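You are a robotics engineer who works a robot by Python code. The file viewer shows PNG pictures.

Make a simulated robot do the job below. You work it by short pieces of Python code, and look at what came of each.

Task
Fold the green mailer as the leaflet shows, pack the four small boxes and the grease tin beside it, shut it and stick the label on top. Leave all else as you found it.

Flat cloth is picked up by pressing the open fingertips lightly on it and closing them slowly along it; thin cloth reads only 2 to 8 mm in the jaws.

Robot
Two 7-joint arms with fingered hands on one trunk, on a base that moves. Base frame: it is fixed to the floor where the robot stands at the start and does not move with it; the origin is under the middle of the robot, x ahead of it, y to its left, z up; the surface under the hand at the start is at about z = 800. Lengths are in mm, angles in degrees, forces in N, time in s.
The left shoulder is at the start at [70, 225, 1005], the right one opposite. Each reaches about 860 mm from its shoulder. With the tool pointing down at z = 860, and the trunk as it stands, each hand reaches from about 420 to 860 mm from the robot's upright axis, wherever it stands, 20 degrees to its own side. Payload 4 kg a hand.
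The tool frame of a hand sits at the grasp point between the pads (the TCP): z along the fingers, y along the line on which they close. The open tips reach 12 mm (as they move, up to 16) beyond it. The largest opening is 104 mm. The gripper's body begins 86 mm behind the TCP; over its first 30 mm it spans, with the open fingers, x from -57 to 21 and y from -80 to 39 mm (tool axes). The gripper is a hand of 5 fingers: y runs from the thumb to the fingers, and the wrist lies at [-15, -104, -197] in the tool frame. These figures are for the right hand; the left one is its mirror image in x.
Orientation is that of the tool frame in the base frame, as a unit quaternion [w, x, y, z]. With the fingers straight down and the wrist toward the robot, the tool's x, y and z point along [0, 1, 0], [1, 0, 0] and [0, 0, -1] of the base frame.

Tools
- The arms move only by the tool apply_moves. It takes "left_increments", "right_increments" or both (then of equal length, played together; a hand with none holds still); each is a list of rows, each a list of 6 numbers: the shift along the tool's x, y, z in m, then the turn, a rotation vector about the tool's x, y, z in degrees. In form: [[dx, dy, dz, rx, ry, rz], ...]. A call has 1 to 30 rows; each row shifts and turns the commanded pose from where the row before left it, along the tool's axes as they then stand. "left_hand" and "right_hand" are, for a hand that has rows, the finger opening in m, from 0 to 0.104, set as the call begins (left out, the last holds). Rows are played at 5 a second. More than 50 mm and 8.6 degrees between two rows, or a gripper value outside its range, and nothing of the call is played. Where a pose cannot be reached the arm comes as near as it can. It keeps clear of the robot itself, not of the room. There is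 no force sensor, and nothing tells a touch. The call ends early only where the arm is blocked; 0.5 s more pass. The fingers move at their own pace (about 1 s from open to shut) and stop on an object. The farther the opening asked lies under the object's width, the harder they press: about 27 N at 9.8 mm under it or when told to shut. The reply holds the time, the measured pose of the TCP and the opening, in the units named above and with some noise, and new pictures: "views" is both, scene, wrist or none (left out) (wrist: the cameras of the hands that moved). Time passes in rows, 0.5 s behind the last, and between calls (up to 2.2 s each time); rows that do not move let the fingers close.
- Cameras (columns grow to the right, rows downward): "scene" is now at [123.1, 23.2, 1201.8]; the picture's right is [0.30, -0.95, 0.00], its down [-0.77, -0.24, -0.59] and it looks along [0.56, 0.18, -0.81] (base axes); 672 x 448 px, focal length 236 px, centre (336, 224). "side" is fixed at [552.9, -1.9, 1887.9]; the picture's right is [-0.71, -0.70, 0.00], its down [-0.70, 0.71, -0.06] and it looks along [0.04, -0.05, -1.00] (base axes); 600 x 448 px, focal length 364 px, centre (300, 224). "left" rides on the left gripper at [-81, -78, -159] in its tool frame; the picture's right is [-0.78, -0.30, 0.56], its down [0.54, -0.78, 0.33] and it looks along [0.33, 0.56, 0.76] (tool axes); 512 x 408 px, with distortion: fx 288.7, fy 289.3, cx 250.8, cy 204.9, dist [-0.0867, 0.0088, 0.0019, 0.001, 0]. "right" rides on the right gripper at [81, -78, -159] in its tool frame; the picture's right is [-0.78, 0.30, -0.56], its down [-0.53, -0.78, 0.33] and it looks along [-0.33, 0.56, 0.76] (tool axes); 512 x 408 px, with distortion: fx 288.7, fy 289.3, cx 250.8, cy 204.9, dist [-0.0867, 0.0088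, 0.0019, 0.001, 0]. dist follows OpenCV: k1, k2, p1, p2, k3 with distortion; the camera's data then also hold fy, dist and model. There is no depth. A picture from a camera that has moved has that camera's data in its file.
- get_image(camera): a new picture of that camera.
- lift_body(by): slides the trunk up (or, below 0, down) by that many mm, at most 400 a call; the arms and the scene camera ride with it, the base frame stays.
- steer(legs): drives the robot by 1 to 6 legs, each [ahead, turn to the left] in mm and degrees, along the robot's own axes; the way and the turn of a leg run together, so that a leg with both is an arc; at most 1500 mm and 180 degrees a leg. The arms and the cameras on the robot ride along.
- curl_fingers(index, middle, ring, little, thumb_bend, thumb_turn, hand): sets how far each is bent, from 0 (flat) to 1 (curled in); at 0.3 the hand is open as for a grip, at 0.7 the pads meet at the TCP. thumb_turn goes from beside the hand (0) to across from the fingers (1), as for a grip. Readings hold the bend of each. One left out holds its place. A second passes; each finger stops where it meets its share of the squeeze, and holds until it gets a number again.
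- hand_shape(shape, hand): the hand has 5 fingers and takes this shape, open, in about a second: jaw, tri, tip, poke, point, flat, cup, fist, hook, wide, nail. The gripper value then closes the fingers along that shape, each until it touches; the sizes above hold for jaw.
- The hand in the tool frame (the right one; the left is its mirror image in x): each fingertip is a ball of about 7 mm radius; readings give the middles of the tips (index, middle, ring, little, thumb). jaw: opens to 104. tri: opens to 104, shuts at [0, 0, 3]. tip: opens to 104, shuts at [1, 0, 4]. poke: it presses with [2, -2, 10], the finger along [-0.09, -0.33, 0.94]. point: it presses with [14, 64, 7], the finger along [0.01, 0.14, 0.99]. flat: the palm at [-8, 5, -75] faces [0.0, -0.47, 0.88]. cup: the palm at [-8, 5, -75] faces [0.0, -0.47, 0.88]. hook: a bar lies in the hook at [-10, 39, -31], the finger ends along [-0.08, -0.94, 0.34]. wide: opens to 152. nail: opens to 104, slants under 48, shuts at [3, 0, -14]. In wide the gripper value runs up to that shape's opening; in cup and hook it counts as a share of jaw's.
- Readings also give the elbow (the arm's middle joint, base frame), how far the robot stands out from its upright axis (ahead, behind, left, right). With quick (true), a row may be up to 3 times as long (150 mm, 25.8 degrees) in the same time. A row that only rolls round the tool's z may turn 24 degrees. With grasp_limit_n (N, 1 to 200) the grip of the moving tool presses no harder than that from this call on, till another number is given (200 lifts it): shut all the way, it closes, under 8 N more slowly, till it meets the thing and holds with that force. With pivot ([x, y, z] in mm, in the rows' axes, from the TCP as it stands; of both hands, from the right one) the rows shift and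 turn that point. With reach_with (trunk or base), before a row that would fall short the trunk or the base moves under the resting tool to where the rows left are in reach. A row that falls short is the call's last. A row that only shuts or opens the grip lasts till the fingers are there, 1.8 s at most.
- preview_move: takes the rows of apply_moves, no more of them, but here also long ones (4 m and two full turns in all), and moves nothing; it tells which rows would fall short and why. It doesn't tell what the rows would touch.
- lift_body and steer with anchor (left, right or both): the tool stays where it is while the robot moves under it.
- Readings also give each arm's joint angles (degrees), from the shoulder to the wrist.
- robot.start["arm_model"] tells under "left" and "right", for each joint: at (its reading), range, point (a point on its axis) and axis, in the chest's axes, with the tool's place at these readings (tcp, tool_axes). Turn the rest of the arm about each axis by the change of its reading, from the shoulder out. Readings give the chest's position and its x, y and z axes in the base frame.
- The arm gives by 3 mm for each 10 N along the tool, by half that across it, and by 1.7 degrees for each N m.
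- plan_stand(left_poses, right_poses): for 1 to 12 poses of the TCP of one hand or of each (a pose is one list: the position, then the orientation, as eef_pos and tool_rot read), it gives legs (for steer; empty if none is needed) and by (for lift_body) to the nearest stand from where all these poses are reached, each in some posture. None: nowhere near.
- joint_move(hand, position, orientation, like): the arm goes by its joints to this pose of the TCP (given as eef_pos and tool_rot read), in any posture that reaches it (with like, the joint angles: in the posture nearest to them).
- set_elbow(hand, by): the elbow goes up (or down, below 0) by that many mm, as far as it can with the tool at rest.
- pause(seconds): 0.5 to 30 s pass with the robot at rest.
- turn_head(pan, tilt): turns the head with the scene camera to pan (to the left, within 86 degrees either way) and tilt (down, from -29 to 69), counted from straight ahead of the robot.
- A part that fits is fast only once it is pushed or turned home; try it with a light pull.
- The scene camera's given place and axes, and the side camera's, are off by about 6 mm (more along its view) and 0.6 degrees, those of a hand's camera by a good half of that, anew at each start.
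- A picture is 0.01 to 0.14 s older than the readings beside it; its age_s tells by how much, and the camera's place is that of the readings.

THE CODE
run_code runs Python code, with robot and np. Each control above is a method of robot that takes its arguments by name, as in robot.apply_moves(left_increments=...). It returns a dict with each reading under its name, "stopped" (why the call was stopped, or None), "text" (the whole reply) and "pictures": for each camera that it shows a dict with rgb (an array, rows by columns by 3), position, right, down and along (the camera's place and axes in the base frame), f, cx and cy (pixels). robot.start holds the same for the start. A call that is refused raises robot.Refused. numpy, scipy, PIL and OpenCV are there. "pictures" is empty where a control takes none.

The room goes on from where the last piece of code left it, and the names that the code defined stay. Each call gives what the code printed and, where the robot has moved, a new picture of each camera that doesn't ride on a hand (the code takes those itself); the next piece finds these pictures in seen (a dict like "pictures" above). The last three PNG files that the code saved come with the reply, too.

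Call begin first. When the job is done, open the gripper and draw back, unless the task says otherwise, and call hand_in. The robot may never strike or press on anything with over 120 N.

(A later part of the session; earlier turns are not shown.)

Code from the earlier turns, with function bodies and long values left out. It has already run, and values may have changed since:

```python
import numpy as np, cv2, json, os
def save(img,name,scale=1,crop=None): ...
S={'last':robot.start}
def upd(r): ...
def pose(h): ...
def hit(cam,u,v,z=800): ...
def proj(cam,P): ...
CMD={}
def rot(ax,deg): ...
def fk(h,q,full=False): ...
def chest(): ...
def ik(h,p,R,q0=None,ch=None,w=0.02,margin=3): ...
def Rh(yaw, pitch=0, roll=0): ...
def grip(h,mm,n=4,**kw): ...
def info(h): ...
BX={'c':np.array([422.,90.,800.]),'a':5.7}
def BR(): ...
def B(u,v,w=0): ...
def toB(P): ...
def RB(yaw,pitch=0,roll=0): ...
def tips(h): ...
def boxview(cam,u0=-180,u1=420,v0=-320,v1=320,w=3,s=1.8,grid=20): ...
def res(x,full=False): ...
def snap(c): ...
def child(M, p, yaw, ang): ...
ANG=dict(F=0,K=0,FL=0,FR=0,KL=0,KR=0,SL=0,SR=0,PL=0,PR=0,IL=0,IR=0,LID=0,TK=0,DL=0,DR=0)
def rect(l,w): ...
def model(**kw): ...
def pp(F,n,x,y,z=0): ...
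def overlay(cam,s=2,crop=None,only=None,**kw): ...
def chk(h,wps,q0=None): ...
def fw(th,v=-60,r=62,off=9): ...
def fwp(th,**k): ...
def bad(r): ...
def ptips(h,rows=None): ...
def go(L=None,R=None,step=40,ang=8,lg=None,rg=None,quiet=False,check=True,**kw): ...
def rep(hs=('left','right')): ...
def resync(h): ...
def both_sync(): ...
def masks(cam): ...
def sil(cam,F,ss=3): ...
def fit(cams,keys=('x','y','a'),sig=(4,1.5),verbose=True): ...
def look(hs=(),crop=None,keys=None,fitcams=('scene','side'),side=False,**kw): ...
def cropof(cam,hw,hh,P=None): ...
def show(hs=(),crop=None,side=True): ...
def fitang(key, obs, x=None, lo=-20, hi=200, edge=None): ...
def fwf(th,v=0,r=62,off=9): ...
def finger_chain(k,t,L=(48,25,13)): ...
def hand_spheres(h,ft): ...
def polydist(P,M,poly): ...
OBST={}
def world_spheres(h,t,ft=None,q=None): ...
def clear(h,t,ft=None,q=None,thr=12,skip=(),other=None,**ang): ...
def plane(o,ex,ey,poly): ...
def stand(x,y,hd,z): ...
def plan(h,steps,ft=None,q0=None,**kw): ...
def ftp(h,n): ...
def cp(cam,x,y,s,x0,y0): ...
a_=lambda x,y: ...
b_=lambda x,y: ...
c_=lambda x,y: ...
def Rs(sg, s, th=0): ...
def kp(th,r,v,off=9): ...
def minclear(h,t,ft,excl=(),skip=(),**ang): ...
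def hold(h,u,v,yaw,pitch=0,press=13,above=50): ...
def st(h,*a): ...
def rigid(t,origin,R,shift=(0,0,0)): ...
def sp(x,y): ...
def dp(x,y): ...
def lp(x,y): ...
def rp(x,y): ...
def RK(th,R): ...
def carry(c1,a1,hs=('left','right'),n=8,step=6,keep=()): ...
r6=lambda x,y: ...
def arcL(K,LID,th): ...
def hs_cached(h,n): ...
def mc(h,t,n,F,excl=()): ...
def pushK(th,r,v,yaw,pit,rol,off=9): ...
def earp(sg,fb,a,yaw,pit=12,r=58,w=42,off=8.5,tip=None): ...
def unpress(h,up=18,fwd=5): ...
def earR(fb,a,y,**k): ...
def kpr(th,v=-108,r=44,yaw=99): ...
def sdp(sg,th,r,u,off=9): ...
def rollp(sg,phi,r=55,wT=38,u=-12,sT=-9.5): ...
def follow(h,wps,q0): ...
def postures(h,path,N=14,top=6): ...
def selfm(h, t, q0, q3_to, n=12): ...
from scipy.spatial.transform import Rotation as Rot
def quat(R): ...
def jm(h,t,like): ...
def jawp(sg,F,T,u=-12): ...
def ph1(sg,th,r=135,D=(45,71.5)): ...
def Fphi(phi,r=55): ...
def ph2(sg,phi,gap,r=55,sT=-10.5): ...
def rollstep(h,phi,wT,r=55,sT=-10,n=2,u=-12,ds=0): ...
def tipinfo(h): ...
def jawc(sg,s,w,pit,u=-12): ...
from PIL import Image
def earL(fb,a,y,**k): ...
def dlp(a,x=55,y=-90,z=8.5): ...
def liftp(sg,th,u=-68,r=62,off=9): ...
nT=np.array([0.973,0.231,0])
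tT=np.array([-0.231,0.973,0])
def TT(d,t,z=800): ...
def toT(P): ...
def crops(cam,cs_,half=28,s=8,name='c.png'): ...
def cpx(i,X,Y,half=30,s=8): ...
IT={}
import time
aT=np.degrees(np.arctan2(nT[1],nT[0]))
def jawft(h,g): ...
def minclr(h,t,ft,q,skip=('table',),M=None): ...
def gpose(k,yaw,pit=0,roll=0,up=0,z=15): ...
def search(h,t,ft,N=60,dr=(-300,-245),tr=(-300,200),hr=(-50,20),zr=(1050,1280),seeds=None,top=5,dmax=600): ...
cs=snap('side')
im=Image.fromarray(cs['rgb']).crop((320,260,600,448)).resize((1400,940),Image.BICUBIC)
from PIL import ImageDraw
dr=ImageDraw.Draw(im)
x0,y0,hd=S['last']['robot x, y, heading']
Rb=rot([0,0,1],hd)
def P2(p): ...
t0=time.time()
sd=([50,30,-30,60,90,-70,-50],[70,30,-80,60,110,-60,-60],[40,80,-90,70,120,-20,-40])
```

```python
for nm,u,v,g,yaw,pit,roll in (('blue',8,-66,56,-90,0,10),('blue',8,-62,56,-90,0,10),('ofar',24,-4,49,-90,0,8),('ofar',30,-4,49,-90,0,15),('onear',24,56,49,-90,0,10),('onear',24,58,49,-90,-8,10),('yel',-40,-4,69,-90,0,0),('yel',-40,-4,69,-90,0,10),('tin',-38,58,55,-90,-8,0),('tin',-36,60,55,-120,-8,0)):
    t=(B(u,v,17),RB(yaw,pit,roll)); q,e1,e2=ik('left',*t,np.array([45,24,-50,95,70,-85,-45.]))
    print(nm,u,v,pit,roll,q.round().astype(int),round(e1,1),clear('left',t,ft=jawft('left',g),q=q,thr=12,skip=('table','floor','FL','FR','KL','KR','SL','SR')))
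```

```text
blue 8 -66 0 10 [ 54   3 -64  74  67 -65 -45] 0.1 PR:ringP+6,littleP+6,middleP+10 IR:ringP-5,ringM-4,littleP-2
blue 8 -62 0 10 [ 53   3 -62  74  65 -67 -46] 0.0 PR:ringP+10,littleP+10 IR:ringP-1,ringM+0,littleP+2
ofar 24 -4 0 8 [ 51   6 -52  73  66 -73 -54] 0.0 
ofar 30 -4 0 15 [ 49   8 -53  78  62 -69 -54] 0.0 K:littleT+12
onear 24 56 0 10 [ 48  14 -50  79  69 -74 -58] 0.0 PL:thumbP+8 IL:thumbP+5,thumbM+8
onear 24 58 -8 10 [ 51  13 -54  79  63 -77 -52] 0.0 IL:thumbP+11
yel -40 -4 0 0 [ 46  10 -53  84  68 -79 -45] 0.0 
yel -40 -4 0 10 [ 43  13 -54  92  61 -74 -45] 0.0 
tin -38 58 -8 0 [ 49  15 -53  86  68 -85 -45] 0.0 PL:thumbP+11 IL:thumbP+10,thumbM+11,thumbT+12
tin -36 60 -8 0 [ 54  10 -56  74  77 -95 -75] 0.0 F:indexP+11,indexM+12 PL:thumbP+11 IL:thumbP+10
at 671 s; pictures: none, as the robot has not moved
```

```python
def Mk(o,x,y):
    x=np.array(x,float); y=np.array(y,float); M=np.eye(4); M[:3,0]=x; M[:3,1]=y; M[:3,2]=np.cross(x,y); M[:3,3]=o; return M
Zu=np.array([0,0,1.])
OBST['wallB']=(Mk(TT(720,-900,0),tT,Zu),[(0,0),(3000,0),(3000,2500),(0,2500)])
OBST['wallR']=(Mk(TT(-1500,-825,0),nT,Zu),[(0,0),(2300,0),(2300,2500),(0,2500)])
sc=snap('scene')
for nm,px,z in (('nb front-right corner',(135,293),800),('robotbox FR bottom',(171,177),800),('robotbox BR bottom',(191,127),800),('table FL',(144,277),800),('table FR',(663,280),800)):
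    print(nm,toT(hit(sc,*px,z)).round())
def rel(p,yaw,pit=0,roll=0):
    c,Rc=chest(); hd=S['last']['robot x, y, heading'][2]; return (c+rot([0,0,1],hd)@np.array(p,float),Rh(hd+yaw,pit,roll))
def tpose(h,q,ch):
    p,R=fk(h,q)[:2]; return (ch[0]+ch[1]@p,ch[1]@R)
def sweep(legs,dz=0,verbose=True):
    x,y,hd=S['last']['robot x, y, heading']; z=S['last']['chest position'][2]+dz; M=model(); out={'left':(1e9,),'right':(1e9,)}
    for a,tn in legs:
        k=int(max(abs(a)/40,abs(tn)/5,1))+1
        for i in range(k):
            hd+=tn/k/2; x+=a/k*np.cos(np.radians(hd)); y+=a/k*np.sin(np.radians(hd)); hd+=tn/k/2
            S['ch']=stand(x,y,hd,z)
            for h in out:
                q=np.array(S['last'][h+'_joint angles']); c=minclr(h,tpose(h,q,S['ch']),np.array(S['last'][h+'_fingertips']),q,skip=(),M=M)
                if c[0]<out[h][0]: out[h]=(round(c[0]),c[1],toT([x,y,0])[:2].round().tolist(),round(hd-aT))
    S['ch']=None
    if verbose: print(out,'end',toT([x,y,0])[:2].round(),round(hd-aT,1))
    return min(out['left'][0],out['right'][0])
def legs_to(d,t,hdT,back=False):
    x,y,hd=S['last']['robot x, y, heading']; p=TT(d,t); dx=p[:2]-np.array([x,y]); L=float(np.linalg.norm(dx)); b=np.degrees(np.arctan2(dx[1],dx[0]))
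    if back: b+=180; L=-L
    wrap=lambda a:float((a+180)%360-180)
    return [[0,wrap(b-hd)],[L,0],[0,wrap(aT+hdT-b)]]
def where(): x,y,hd=S['last']['robot x, y, heading']; print('robot',toT([x,y,0])[:2].round(),round(hd-aT,1),'chest z',S['last']['chest position'][2])
def drive(legs,minc=35):
    c=sweep(legs)
    if c<minc: raise RuntimeError('clearance')
    r=upd(robot.steer(legs=[[round(a,1),round(b,1)] for a,b in legs])); print(r['stopped']); both_sync(); where()
def lift(dz): r=upd(robot.lift_body(by=float(dz))); both_sync(); print(r['stopped'],r['chest position'][2])
where()
lift(220)
go(R=rel((350,-170,-310),40,0),step=40)
print(S['last']['left_elbow'],S['last']['right_elbow'])
L=legs_to(-142,-270,-62); print(L); sweep(L)
```

```text
nb front-right corner [-39. 511. 800.]
robotbox FR bottom [388. 606. 800.]
robotbox BR bottom [722. 661. 800.]
table FL [  3. 510. 800.]
table FR [  -6. -813.  800.]
robot [-388.   25.] 2.5 chest z 1162.1
None 1378.2
right B [-156.5 -124.9  268.2] err [-0.1  0.8  0. ] 0.2 gap 35.0 q [  5  57 -26 144  43 -70  18]
[49.9, 486.5, 1214.3] [141.1, -448.0, 1194.4]
[[0, -52.67137504268595], [384.0439077763114, 0], [0, -11.87328399440662]]
{'left': (38, 'TK:upper', [-265.0, -123.0], -50), 'right': (99, 'wallR:upper', [-142.0, -270.0], -50)} end [-142. -270.] -62.0
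at 676 s; pictures: scene, side
```

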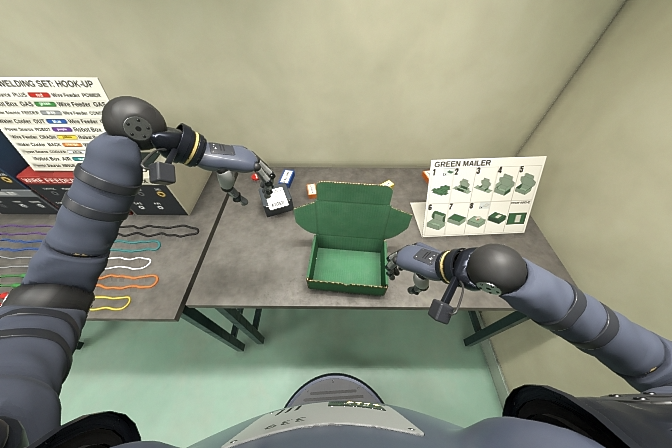

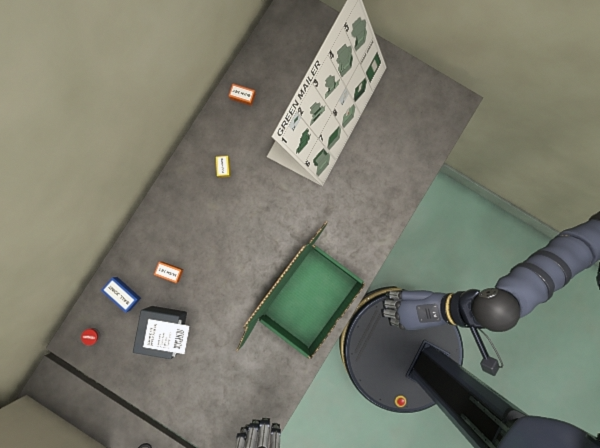

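```python
r=upd(robot.set_elbow(hand='left',by=60)); r=upd(robot.set_elbow(hand='right',by=-80)); rep()
print(S['last']['left_elbow'],S['last']['right_elbow'])
L=legs_to(-146,-270,-62)
drive(L,minc=50)
r=upd(robot.turn_head(pan=50,tilt=50))
```

```text
left B [-50.8 216.1 408.8] err [ 0.4  0.9 -0.3] 0.1 gap 33.3 q [ 58  50 -46 109  90 -74 -19]
right B [-155.6 -127.3  268.1] err [ 0.9 -1.6 -0.1] 0.3 gap 35.0 q [ -5  36  -9 143  42 -85   1]
[31.9, 526.2, 1278.1] [83.1, -383.3, 1113.9]
{'left': (100, 'TK:upper', [-291.0, -93.0], -51), 'right': (101, 'wallR:littleP', [-146.0, -270.0], -62)} end [-146. -270.] -62.0
None
robot [-143. -270.] -61.6 chest z 1380.3
at 686 s; pictures: scene, side
```

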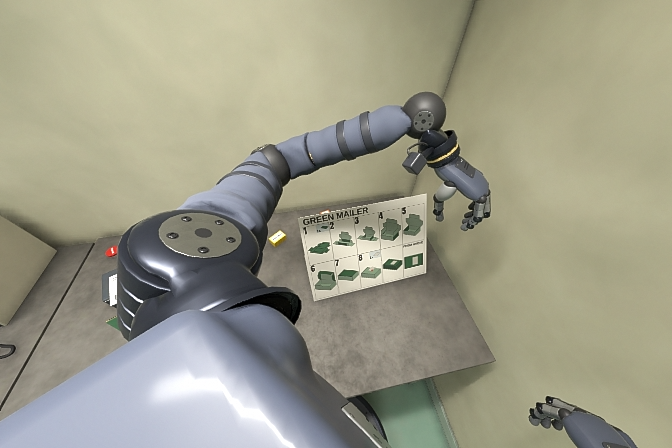

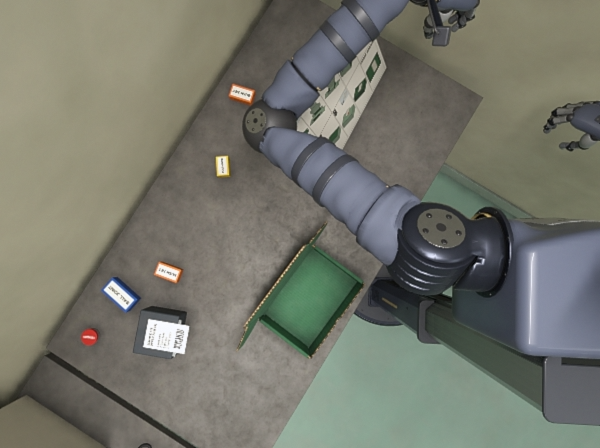

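```python
def pc(h,wps,ft=None,skip=('table',),n=4,q0=None,start=None):
    q=np.array(S['last'][h+'_joint angles']) if q0 is None else q0; ft=np.array(S['last'][h+'_fingertips']) if ft is None else ft
    cur=CMD[h] if start is None else start; M=model(); worst=1e9
    for w_ in wps:
        b=(1e9,''); E=0
        for k in range(1,n+1):
            s=k/n; Rr=Rot.from_matrix(cur[1].T@w_[1]).as_rotvec(); t=(cur[0]+(w_[0]-cur[0])*s,cur[1]@Rot.from_rotvec(Rr*s).as_matrix())
            q,e1,e2=ik(h,*t,q,ch=S.get('ch')); E=max(E,e1); c=minclr(h,t,ft,q,skip=skip,M=M)
            if c[0]<b[0]: b=c
        print(toT(w_[0]).round(),q.round().astype(int),'IKerr %.1f'%E,round(b[0]),b[1]); cur=w_; worst=min(worst,b[0])
    return worst
def now(h,skip=('table',)):
    c=minclr(h,pose(h),np.array(S['last'][h+'_fingertips']),np.array(S['last'][h+'_joint angles']),skip=skip); print(h,'clear',round(c[0]),c[1],'elbow',toT(S['last'][h+'_elbow']).round())
grip('left',64,3)
G=lambda up: gpose('ofar',-61,0,8,up=up)
w=[(TT(450,-520,1220),Rh(-85,3,4)),G(395)]
pc('left',w)
go(L=w,step=40); now('left')
```

```text
[ 450. -520. 1220.] [ 47  84 -39 104  98 -61 -22] IKerr 0.0 142 leaflet:thumbT
[ 631. -437. 1210.] [ 47  86 -39  79  93 -61 -25] IKerr 0.0 31 wallB:littleM
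left B [ 532.6 -363.1  411.3] err [0.5 3.6 1.3] 0.4 gap 64.2 q [ 43  85 -33  79  92 -62 -25]
left clear 30 wallB:littleM elbow [ 395. -103. 1362.]
at 690 s; pictures: scene, side
```

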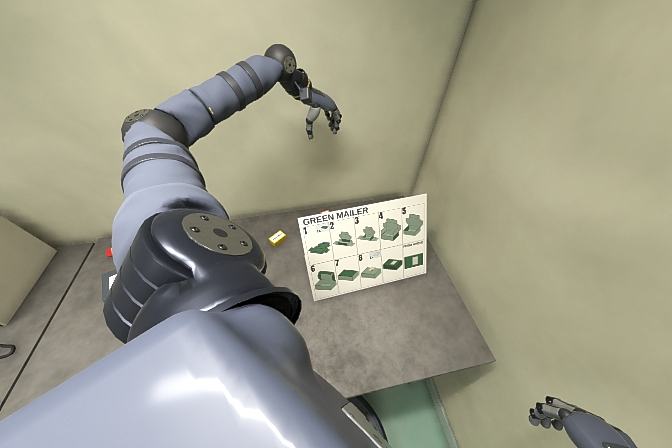

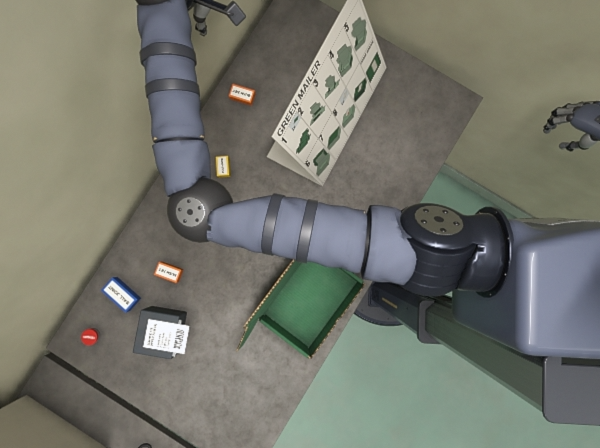

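```python
lift(-115)
c=pc('left',[G(200),G(110),G(0)])
if c>20:
    go(L=[G(200),G(110)],step=30); now('left')
def itempts(k):
    it=IT[k]; e=rot([0,0,1],it['a']); c=np.r_[it['c'],800.]
    if k=='tin': base=[c+it['L']/2*np.array([np.cos(a),np.sin(a),0]) for a in np.linspace(0,2*np.pi,17)]
    else: base=[c+e@np.array([sx*it['L']/2,sy*it['W']/2,0]) for sx,sy in ((1,1),(1,-1),(-1,-1),(-1,1),(1,1))]
    return np.array(base),np.array(base)+np.array([0,0,it['H']])
def showitem(cam,k,half=70,s=6):
    b,tp=itempts(k); pr=lambda P: np.array([np.ravel(proj(cam,p))[:2] for p in P])
    cb,ct=pr(b),pr(tp); cx,cy=np.round(ct[:-1].mean(0)).astype(int)
    im=Image.fromarray(cam['rgb']).crop((cx-half,cy-half,cx+half,cy+half)).resize((2*half*s,2*half*s),Image.BICUBIC); d=ImageDraw.Draw(im)
    f=lambda P:[((u+0.5-cx+half)*s,(v+0.5-cy+half)*s) for u,v in P]
    d.line(f(ct),fill=(0,255,255),width=1); d.line(f(cb),fill=(0,255,0),width=1)
    S['crop']=(cam,cx-half,cy-half,s); return im
cl=snap('left'); showitem(cl,'ofar').save('c.png'); save(cl['rgb'],'b.png',1.5)
```

```text
None 1265.0
[ 631. -437. 1015.] [ 38  85 -42  78  95 -48 -27] IKerr 0.0 30 wallB:littleM
[ 631. -437.  925.] [ 31  80 -46  73  97 -37 -32] IKerr 0.0 31 wallB:littleM
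[ 631. -437.  815.] [ 27  67 -46  59 101 -30 -45] IKerr 0.0 31 wallB:littleM
left B [ 531.1 -366.6  123.9] err [-1.   0.1 -1.1] 0.3 gap 64.2 q [ 30  80 -45  74  96 -38 -31]
left clear 32 wallB:littleM elbow [ 392. -116. 1209.]
at 694 s; pictures: scene, side, c.png, b.png
```

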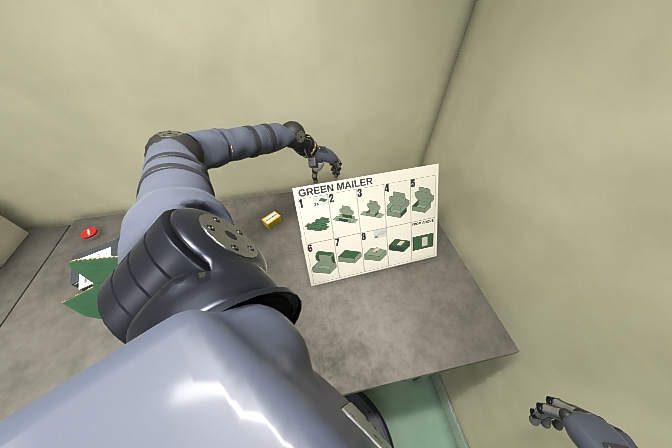

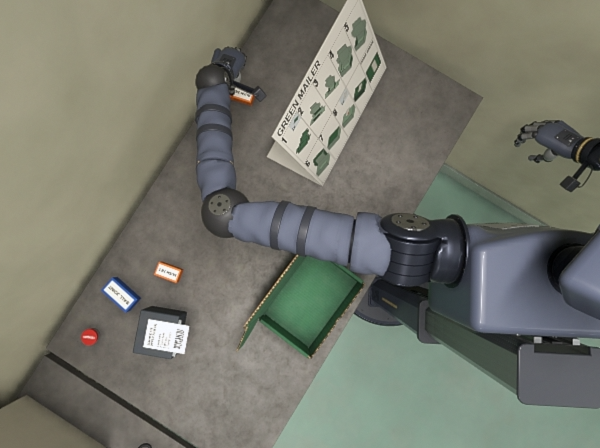

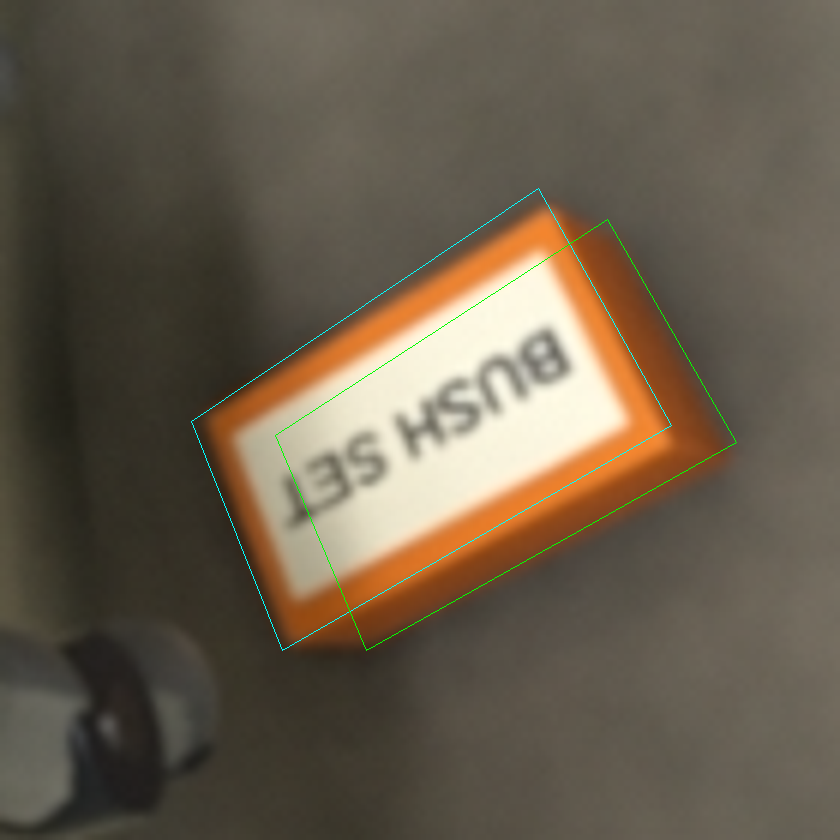

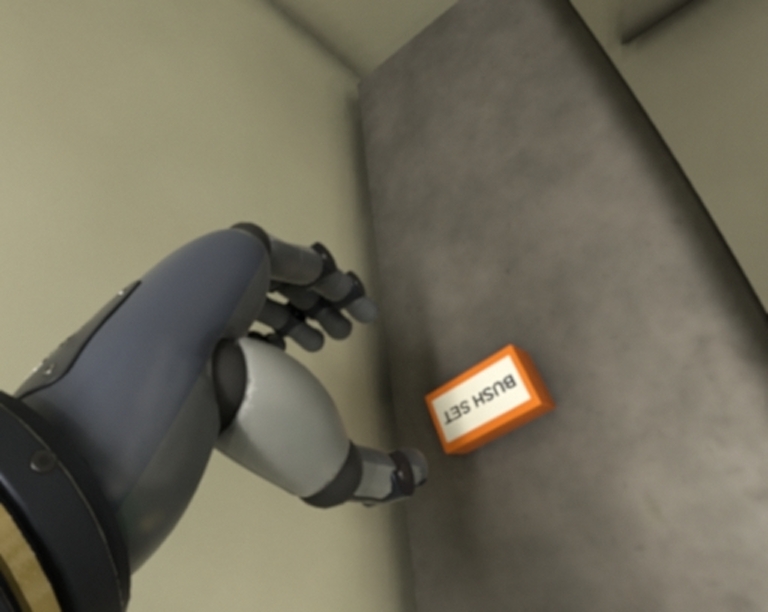

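```python
IT['ofar']['a']=27; IT['ofar']['c']=IT['ofar']['c']+np.array([-1,1.5])
def G(up,k='ofar',yaw=-63,pit=0,roll=8,off=-3,z=15):
    p,R=gpose(k,yaw,pit,roll,up=up,z=z); return (p+rot([0,0,1],yaw+90)@np.array([off,0,0.]),R)
go(L=[G(45)],step=25,quiet=True); go(L=G(0),step=10)
print(tips('left').round(1)[:,2])
grip('left',25,5,grasp_limit_n=14); info('left')
go(L=G(40),step=10); info('left')
cl=snap('left'); save(cl['rgb'],'b.png',1.5)
```

```text
left B [ 529.5 -366.    14.5] err [ 1.   0.1 -0.5] 0.3 gap 64.2 q [ 25  67 -43  59 101 -32 -47]
[809.3 811.7 816.3 832.5 811.3]
jaw 34.3 [0.57, 0.57, 0.58, 0.62, 0.55, 1.0] [[-7.1, 24.6, 3.8], [11.1, 23.3, 3.7], [28.4, 22.8, -0.4], [42.4, 18.9, -12.0], [-0.5, -26.0, 3.0]]
left B [ 527.9 -365.3   53.4] err [-0.6  0.7 -1.6] 0.4 gap 33.8 q [ 27  73 -46  66 100 -32 -41]
jaw 33.8 [0.57, 0.57, 0.58, 0.62, 0.55, 1.0] [[-7.1, 24.6, 3.8], [11.1, 23.3, 3.7], [28.4, 22.8, -0.4], [42.4, 18.9, -12.0], [-0.5, -26.0, 3.0]]
at 699 s; pictures: scene, side, b.png
```

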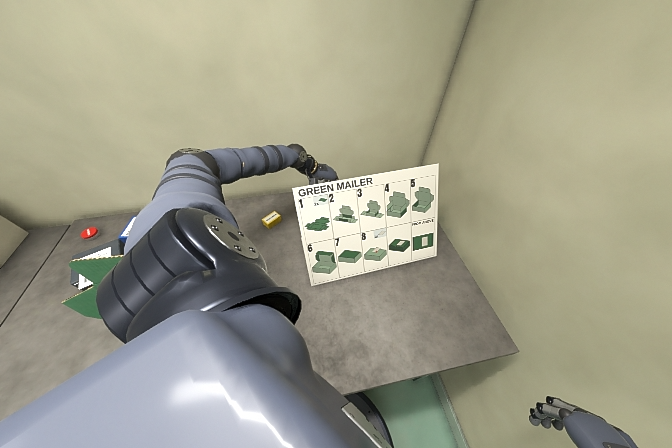

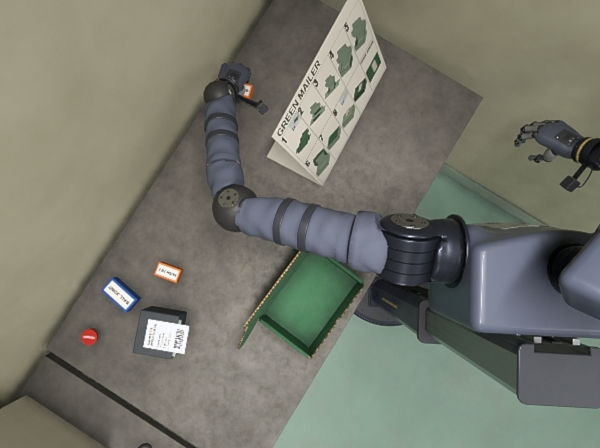

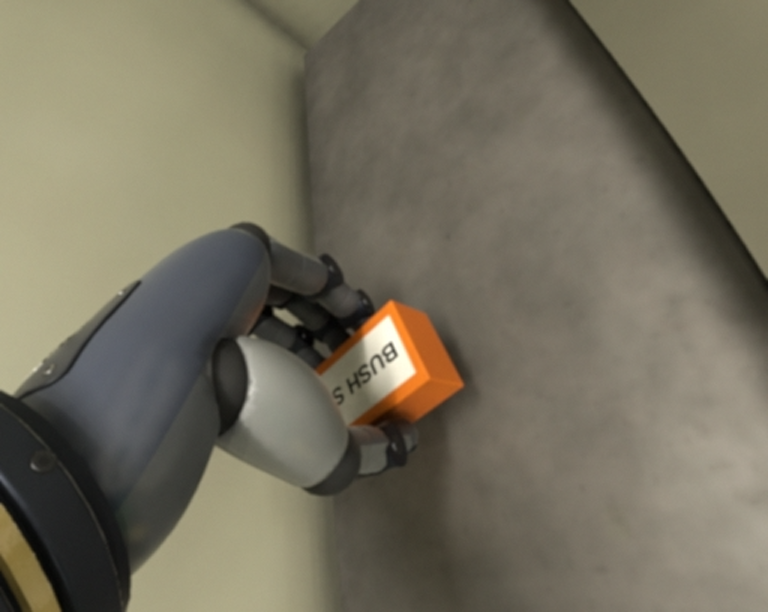

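```python
go(L=[G(150),G(280)],step=30); now('left')
lift(115)
go(L=(TT(470,-500,1225),Rh(-75,0,8)),step=40); now('left'); info('left')
PL=lambda u,v,up=0,yaw=-90,pit=0,roll=8,z=17: (B(u,v,z+up),RB(yaw,pit,roll))
x,y,hd=S['last']['robot x, y, heading']
for back,turn in ((300,0),(380,0),(300,30),(380,30),(380,50),(450,30)):
  for z in (1180,1260):
    p=np.array([x,y])-back*np.array([np.cos(np.radians(hd)),np.sin(np.radians(hd))]); S['ch']=stand(p[0],p[1],hd+turn,z); o=[]
    for t in (PL(24,-55),PL(24,-55,120),PL(-38,50)):
        q,e1,e2=ik('left',*t,np.array([35,45,-45,105,80,-60,-30.]),ch=S['ch']); o.append((q.round().astype(int).tolist(),round(e1)))
    print(back,turn,z,toT([p[0],p[1],0])[:2].round(),o)
S['ch']=None
```

```text
left B [ 527.5 -364.3  293.4] err [-1.   1.8 -1.6] 0.4 gap 33.8 q [ 42  86 -34  80  94 -61 -26]
left clear 39 wallB:littleP elbow [ 392.  -96. 1251.]
None 1380.0
left B [ 375.9 -443.2  424.8] err [-1.6  1.2 -0.2] 0.3 gap 33.2 q [ 44  88 -35 108  88 -61  -8]
left clear 150 leaflet:indexT elbow [ 390.  -96. 1373.]
jaw 33.2 [0.57, 0.58, 0.58, 0.62, 0.55, 1.0] [[-5.3, 24.0, 3.8], [11.1, 23.3, 3.7], [26.8, 23.5, -0.1], [42.4, 18.9, -12.0], [-0.4, -25.8, 3.4]]
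300 0 1180 [-285.   -6.] [([72, 110, -121, 138, 29, -20, 22], 0), ([-23, 30, 53, 141, 79, -102, -30], 15), ([68, 133, -134, 141, 62, -6, -32], 2)]
300 0 1260 [-285.   -6.] [([22, 93, -88, 127, -30, -22, 84], 0), ([60, 114, -104, 141, 48, -18, 10], 4), ([0, 98, -92, 130, -72, -39, 114], 0)]
380 0 1180 [-324.   64.] [([36, 97, -78, 130, 33, -22, 31], 0), ([-14, 39, 35, 139, 65, -94, -20], 0), ([69, 118, -124, 140, 26, -15, 18], 0)]
380 0 1260 [-324.   64.] [([-36, 57, 5, 120, 49, -38, -14], 0), ([-26, 37, 29, 134, 58, -77, -27], 0), ([24, 97, -98, 129, -49, -25, 98], 0)]
300 30 1180 [-285.   -6.] [([21, 56, -43, 125, 55, -56, -15], 0), ([37, 60, -39, 133, 69, -70, -7], 0), ([15, 86, -56, 138, 50, -30, -5], 0)]
300 30 1260 [-285.   -6.] [([14, 51, -46, 115, 50, -48, -21], 0), ([25, 58, -42, 129, 59, -61, -12], 0), ([-5, 74, -43, 127, 45, -28, -14], 0)]
380 30 1180 [-324.   64.] [([32, 44, -48, 112, 56, -61, -17], 0), ([46, 46, -45, 119, 66, -75, -9], 0), ([15, 66, -42, 130, 57, -49, -14], 0)]
380 30 1260 [-324.   64.] [([26, 40, -50, 102, 52, -52, -24], 0), ([36, 45, -47, 115, 58, -66, -14], 0), ([8, 59, -44, 119, 51, -43, -21], 0)]
380 50 1180 [-324.   64.] [([46, 19, -61, 94, 58, -65, -28], 0), ([58, 19, -57, 101, 66, -76, -20], 0), ([35, 38, -55, 115, 60, -65, -28], 0)]
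380 50 1260 [-324.   64.] [([40, 17, -63, 84, 56, -56, -36], 0), ([50, 19, -60, 97, 60, -68, -25], 0), ([29, 36, -58, 106, 56, -56, -35], 0)]
450 30 1180 [-357.  126.] [([41, 34, -52, 98, 56, -62, -20], 0), ([53, 36, -49, 105, 64, -75, -13], 0), ([25, 52, -45, 120, 57, -58, -17], 0)]
450 30 1260 [-357.  126.] [([36, 31, -53, 89, 54, -53, -27], 0), ([45, 35, -51, 101, 59, -66, -18], 0), ([19, 48, -47, 110, 52, -49, -23], 0)]
at 704 s; pictures: scene, side
```

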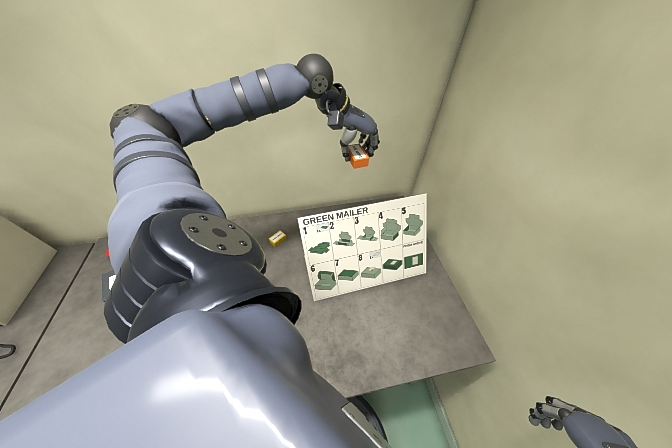

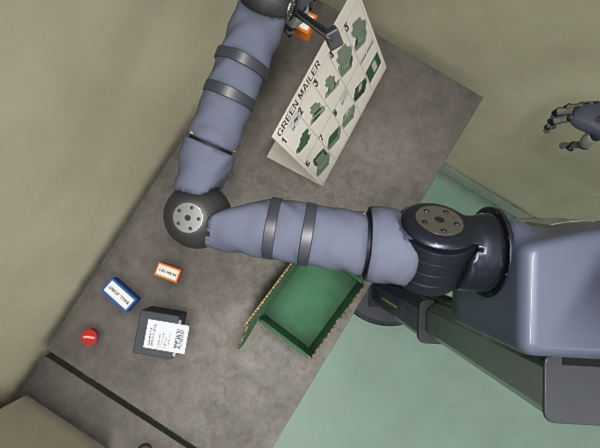

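```python
drive([[-380,0],[0,38]],minc=60)
r=upd(robot.turn_head(pan=12,tilt=58))
w=[PL(-25,-30,400,roll=8)]
c=pc('left',w)
if c>60: go(L=w,step=40); now('left')
look(keys=('x','y','a','K','LID'))
```

```text
{'left': (113, 'TK:thumbT', [-324.0, 64.0], -62), 'right': (135, 'wallR:littleP', [-161.0, -236.0], -62)} end [-324.   64.] -23.6
None
robot [-326.   72.] -23.4 chest z 1380.2
[ 109.  -49. 1217.] [ 63  39 -52 123  74 -81  -1] IKerr 0.0 102 TK:middleT
left B [-24.8 -28.  416. ] err [ 0.2  2.  -1. ] 0.1 gap 32.3 q [ 61  38 -49 123  73 -83  -2]
left clear 137 TK:ringT elbow [ 126.  324. 1262.]
fit {'x': 430.6, 'y': 79.9, 'a': 7.7, 'K': 90.8, 'LID': -4.7}
at 713 s; pictures: scene, side, a.png
```

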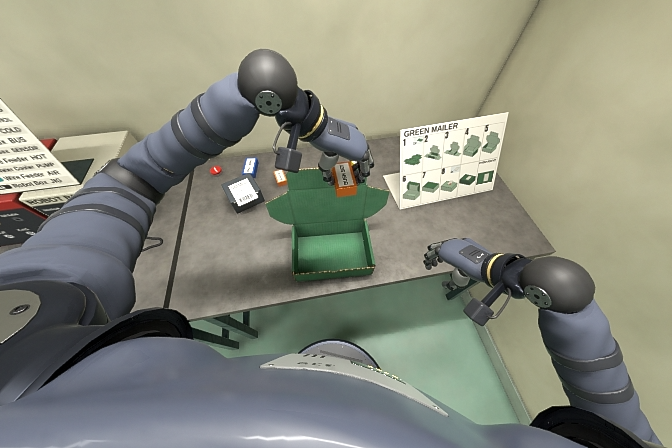

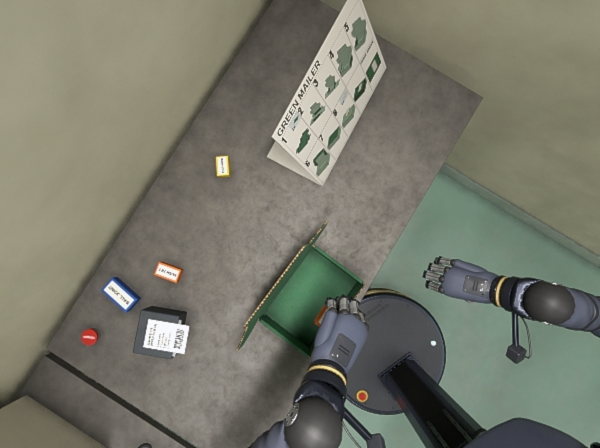

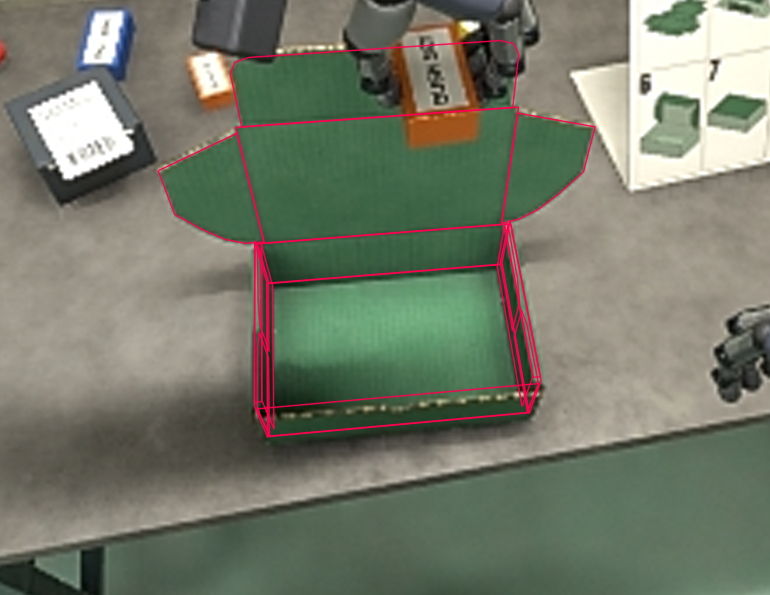

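```python
BX['c']=np.array([425.3,78.8,800.]); BX['a']=7.9; ANG.update(K=85.8,LID=0.7)
lift(-140)
skipF=('table','floor','FL','FR','KL','KR','SL','SR')
w=[PL(5,-45,150),PL(22,-56,60),PL(25,-57,12)]
c=pc('left',w+[PL(25,-57,0)],skip=skipF)
if c>2:
    go(L=w[:1],step=35,quiet=True); now('left'); go(L=w[1:],step=15); now('left',skipF)
look(hs=('left',))
```

```text
None 1240.6
[137. -67. 967.] [ 51  37 -57 114  63 -70 -11] IKerr 0.0 44 LID:littleT
[153. -79. 877.] [ 44  35 -61 104  58 -60 -18] IKerr 0.0 21 LID:littleT
[156. -81. 829.] [ 41  33 -63  98  56 -54 -22] IKerr 0.0 14 IR:ringP
[156. -81. 817.] [ 40  33 -63  97  56 -53 -23] IKerr 0.0 14 IR:ringP
left clear 43 LID:littleT elbow [ 101.  330. 1077.]
left B [ 25.2 -56.7  27.6] err [ 0.2  0.3 -1.4] 0.1 gap 32.4 q [ 41  33 -62  98  56 -54 -23]
left clear 13 IR:ringP elbow [  68.  321. 1028.]
at 719 s; pictures: scene, side, a.png, b.png
```

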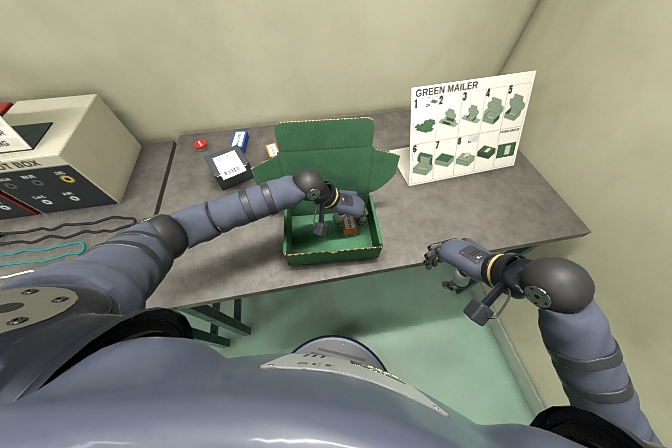

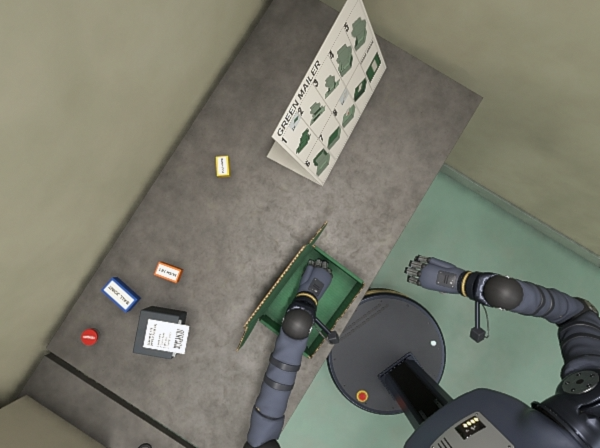

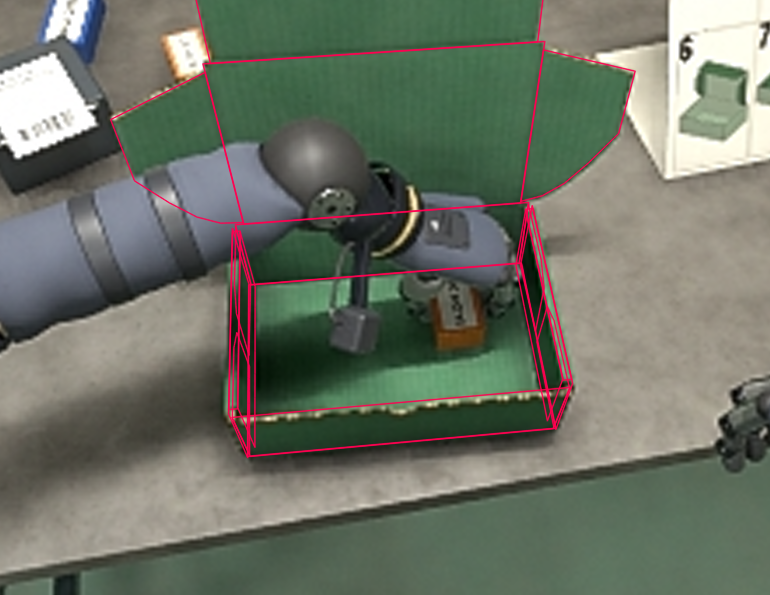

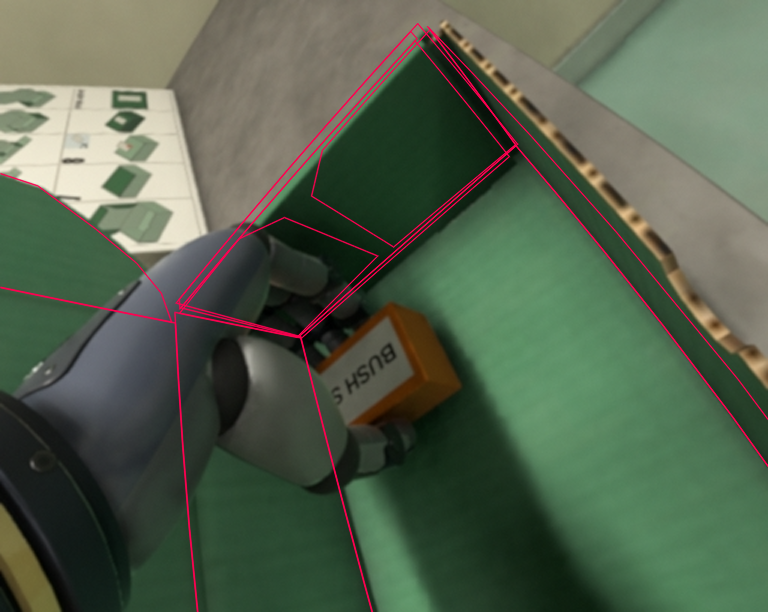

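```python
BX['c']=BX['c']+BR()[:,1]*2.5
go(L=PL(26,-61,-0.5),step=4); grip('left',44,4); info('left')
go(L=[PL(26,-59,20),PL(22,-40,45)],step=10,quiet=True)
grip('left',0,5)
w=[PL(22,-12,45,pit=22),PL(22,-14,-1,pit=22),PL(22,-46,-1,pit=22)]
c=pc('left',w,skip=skipF)
go(L=w[:2],step=12,quiet=True); print(toB(tips('left')).round(1))
cl=snap('left'); save(cl['rgb'],'b.png',1.5)
```

```text
left B [ 26.6 -60.8  16. ] err [ 0.6  0.2 -0.5] 0.1 gap 32.6 q [ 40  32 -62  96  56 -53 -24]
jaw 43.4 [0.53, 0.53, 0.53, 0.53, 0.53, 1.0] [[-5.8, 29.0, 3.8], [10.7, 29.2, 2.9], [26.0, 30.1, 1.0], [42.0, 32.2, -12.2], [0.5, -30.2, 2.7]]
[158. -33. 862.] [ 28  47 -50 103  88 -36 -54] IKerr 0.0 21 K:littleT
[158. -35. 816.] [ 25  43 -51  97  91 -34 -64] IKerr 0.0 13 IL:cuff
[154. -67. 816.] [ 27  39 -53  95  86 -34 -59] IKerr 0.0 15 IL:cam
[[ 14.2 -18.7  12.6]
 [ 31.5 -18.3  15.7]
 [ 47.8 -18.3  20.7]
 [ 60.5 -15.3  34.2]
 [ 22.7 -13.   12.9]]
at 728 s; pictures: scene, side, b.png
```

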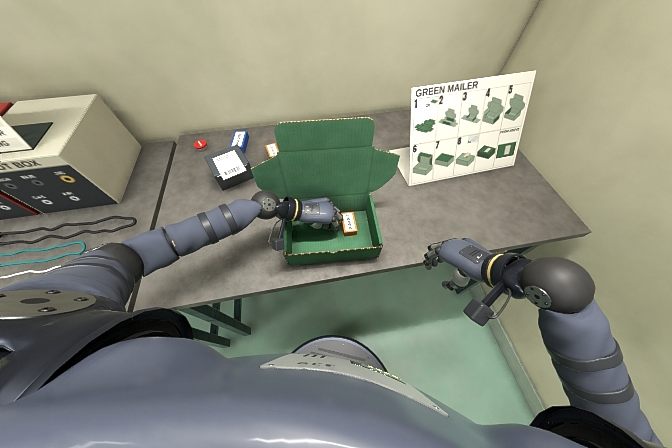

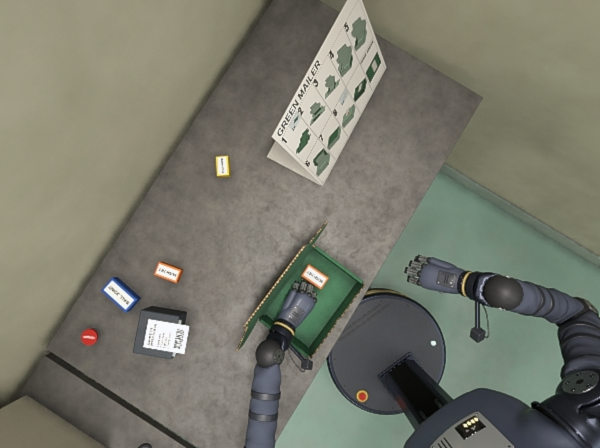

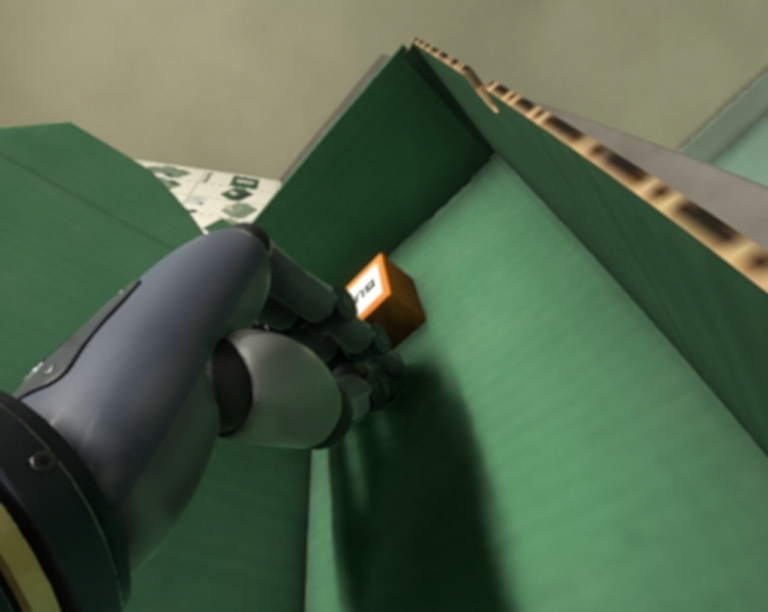

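```python
go(L=PL(22,-46,-1,pit=22),step=4)
go(L=[PL(20,-34,6,pit=22),PL(10,-25,70,pit=12),PL(-10,-25,160,pit=0)],step=20,quiet=True); now('left')
grip('left',82,3)
look(hs=('left',),keys=('x','y','a'))
def measure(cam,px,H):
    P=np.array([hit(cam,*p,800+H) for p in px]); return P
cs=S['im']['side']
boxview_im=boxview(cs,u0=-110,u1=110,v0=-150,v1=150,w=27,s=3.5,grid=20); print(type(boxview_im))
```

```text
left B [ 23.3 -47.   15.9] err [ 1.3 -1.  -0.1] 0.1 gap 0.0 q [ 29  40 -56  95  88 -32 -58]
left clear 61 LID:littleT elbow [  99.  357. 1086.]
fit {'x': 425.3, 'y': 78.4, 'a': 8.0}
<class 'numpy.ndarray'>
at 734 s; pictures: scene, side, a.png, b.png
```

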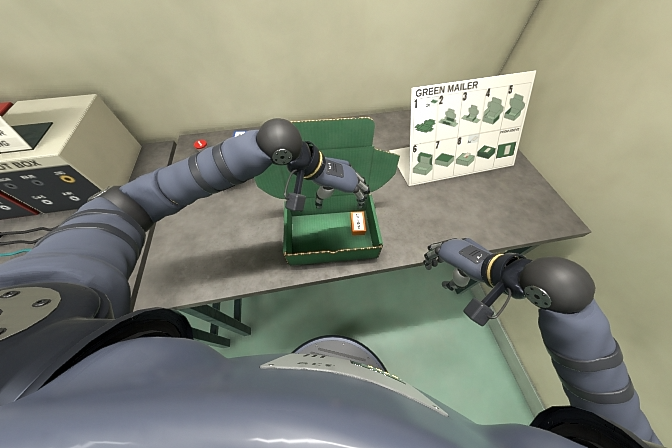

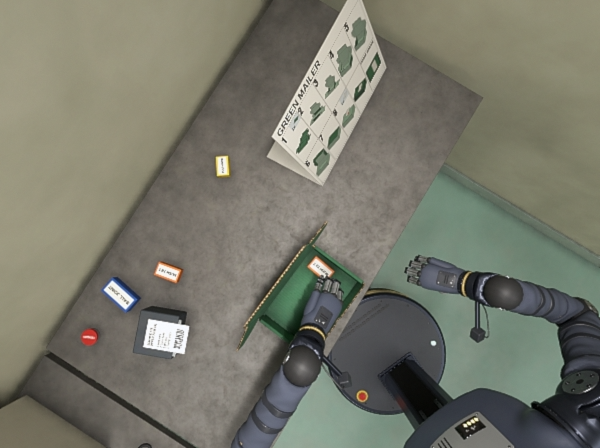

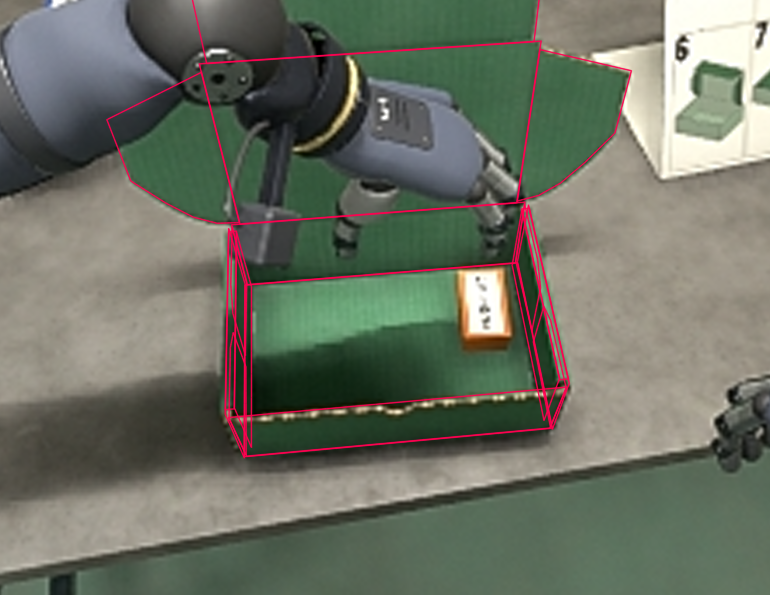

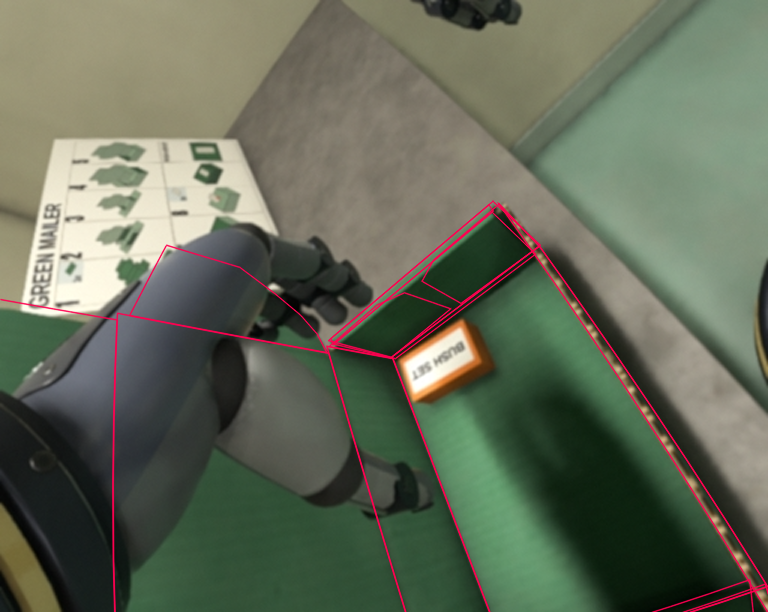

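```python
go(L=PL(-25,-30,260),step=40,quiet=True); lift(140); now('left')
drive([[0,-38],[385,0]],minc=50)
r=upd(robot.turn_head(pan=60,tilt=50))
def G(up,k='yel',yaw=-41,pit=0,roll=8,off=-3,z=15):
    p,R=gpose(k,yaw,pit,roll,up=up,z=z); return (p+rot([0,0,1],yaw+90)@np.array([off,0,0.]),R)
w=[(TT(430,-450,1220),Rh(-75,0,8)),G(400)]
c=pc('left',w)
if c>40: go(L=w,step=40); now('left')
```

```text
None 1379.6
left clear 137 TK:ringT elbow [ 127.  330. 1274.]
{'left': (95, 'TK:upper', [-289.0, 4.0], -61), 'right': (105, 'wallR:littleP', [-141.0, -266.0], -61)} end [-141. -266.] -61.4
None
robot [-143. -271.] -62.3 chest z 1381.0
[ 430. -450. 1220.] [ 52 102 -50 121  94 -51  -6] IKerr 0.0 142 leaflet:indexT
[ 562. -220. 1215.] [ 61 128 -75 107 107 -39 -17] IKerr 0.0 87 wallB:littleM
left B [ 442.1 -157.6  417.8] err [ 0.4 -0.6  2.8] 0.3 gap 82.8 q [ 54 129 -72 107 112 -36 -19]
left clear 87 wallB:littleM elbow [ 252.   35. 1497.]
at 748 s; pictures: scene, side
```

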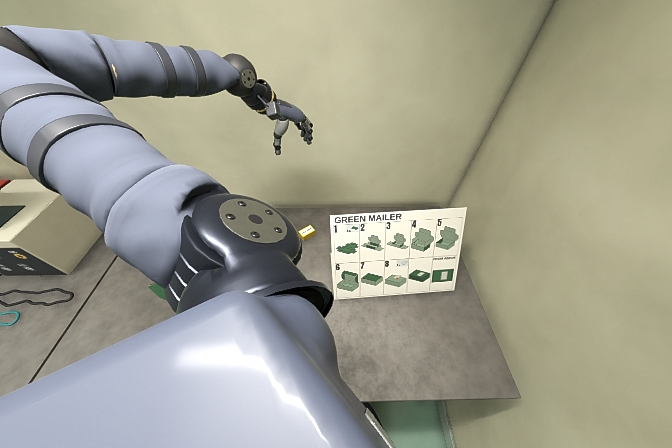

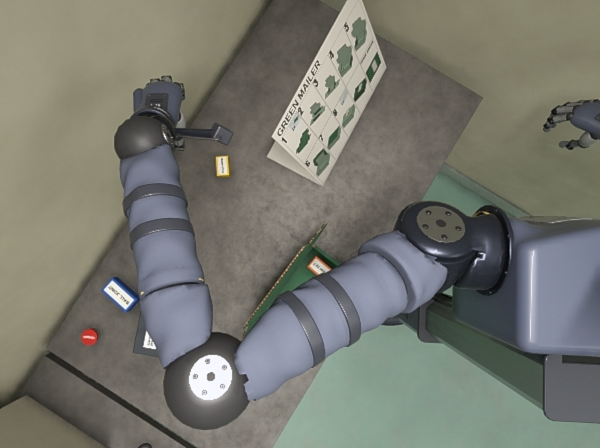

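```python
lift(-70)
c=pc('left',[G(220),G(110),G(0)])
if c>30:
    go(L=[G(220)],step=30,quiet=True); now('left'); go(L=[G(110)],step=30); now('left')
    pc('left',[G(0)])
cl=snap('left'); showitem(cl,'yel').save('c.png')
```

```text
None 1310.6
[ 562. -220. 1035.] [ 52 121 -88 105 104 -18 -16] IKerr 0.0 87 wallB:littleM
[ 562. -220.  925.] [ 38 108 -94  97 103   2 -12] IKerr 0.0 84 leaflet:cam
[ 562. -220.  815.] [  34   91 -102   82  100   15   -7] IKerr 0.0 85 leaflet:cam
left clear 87 wallB:littleM elbow [ 288.   18. 1403.]
left B [ 441.3 -156.1  125.8] err [-0.4  0.8  0.8] 0.3 gap 82.8 q [ 44 108 -98  97  99   1 -10]
left clear 86 leaflet:cam elbow [ 342.  -20. 1368.]
[ 562. -220.  815.] [  36   90 -104   82  100   15   -7] IKerr 0.0 85 leaflet:cam
at 752 s; pictures: scene, side, c.png
```

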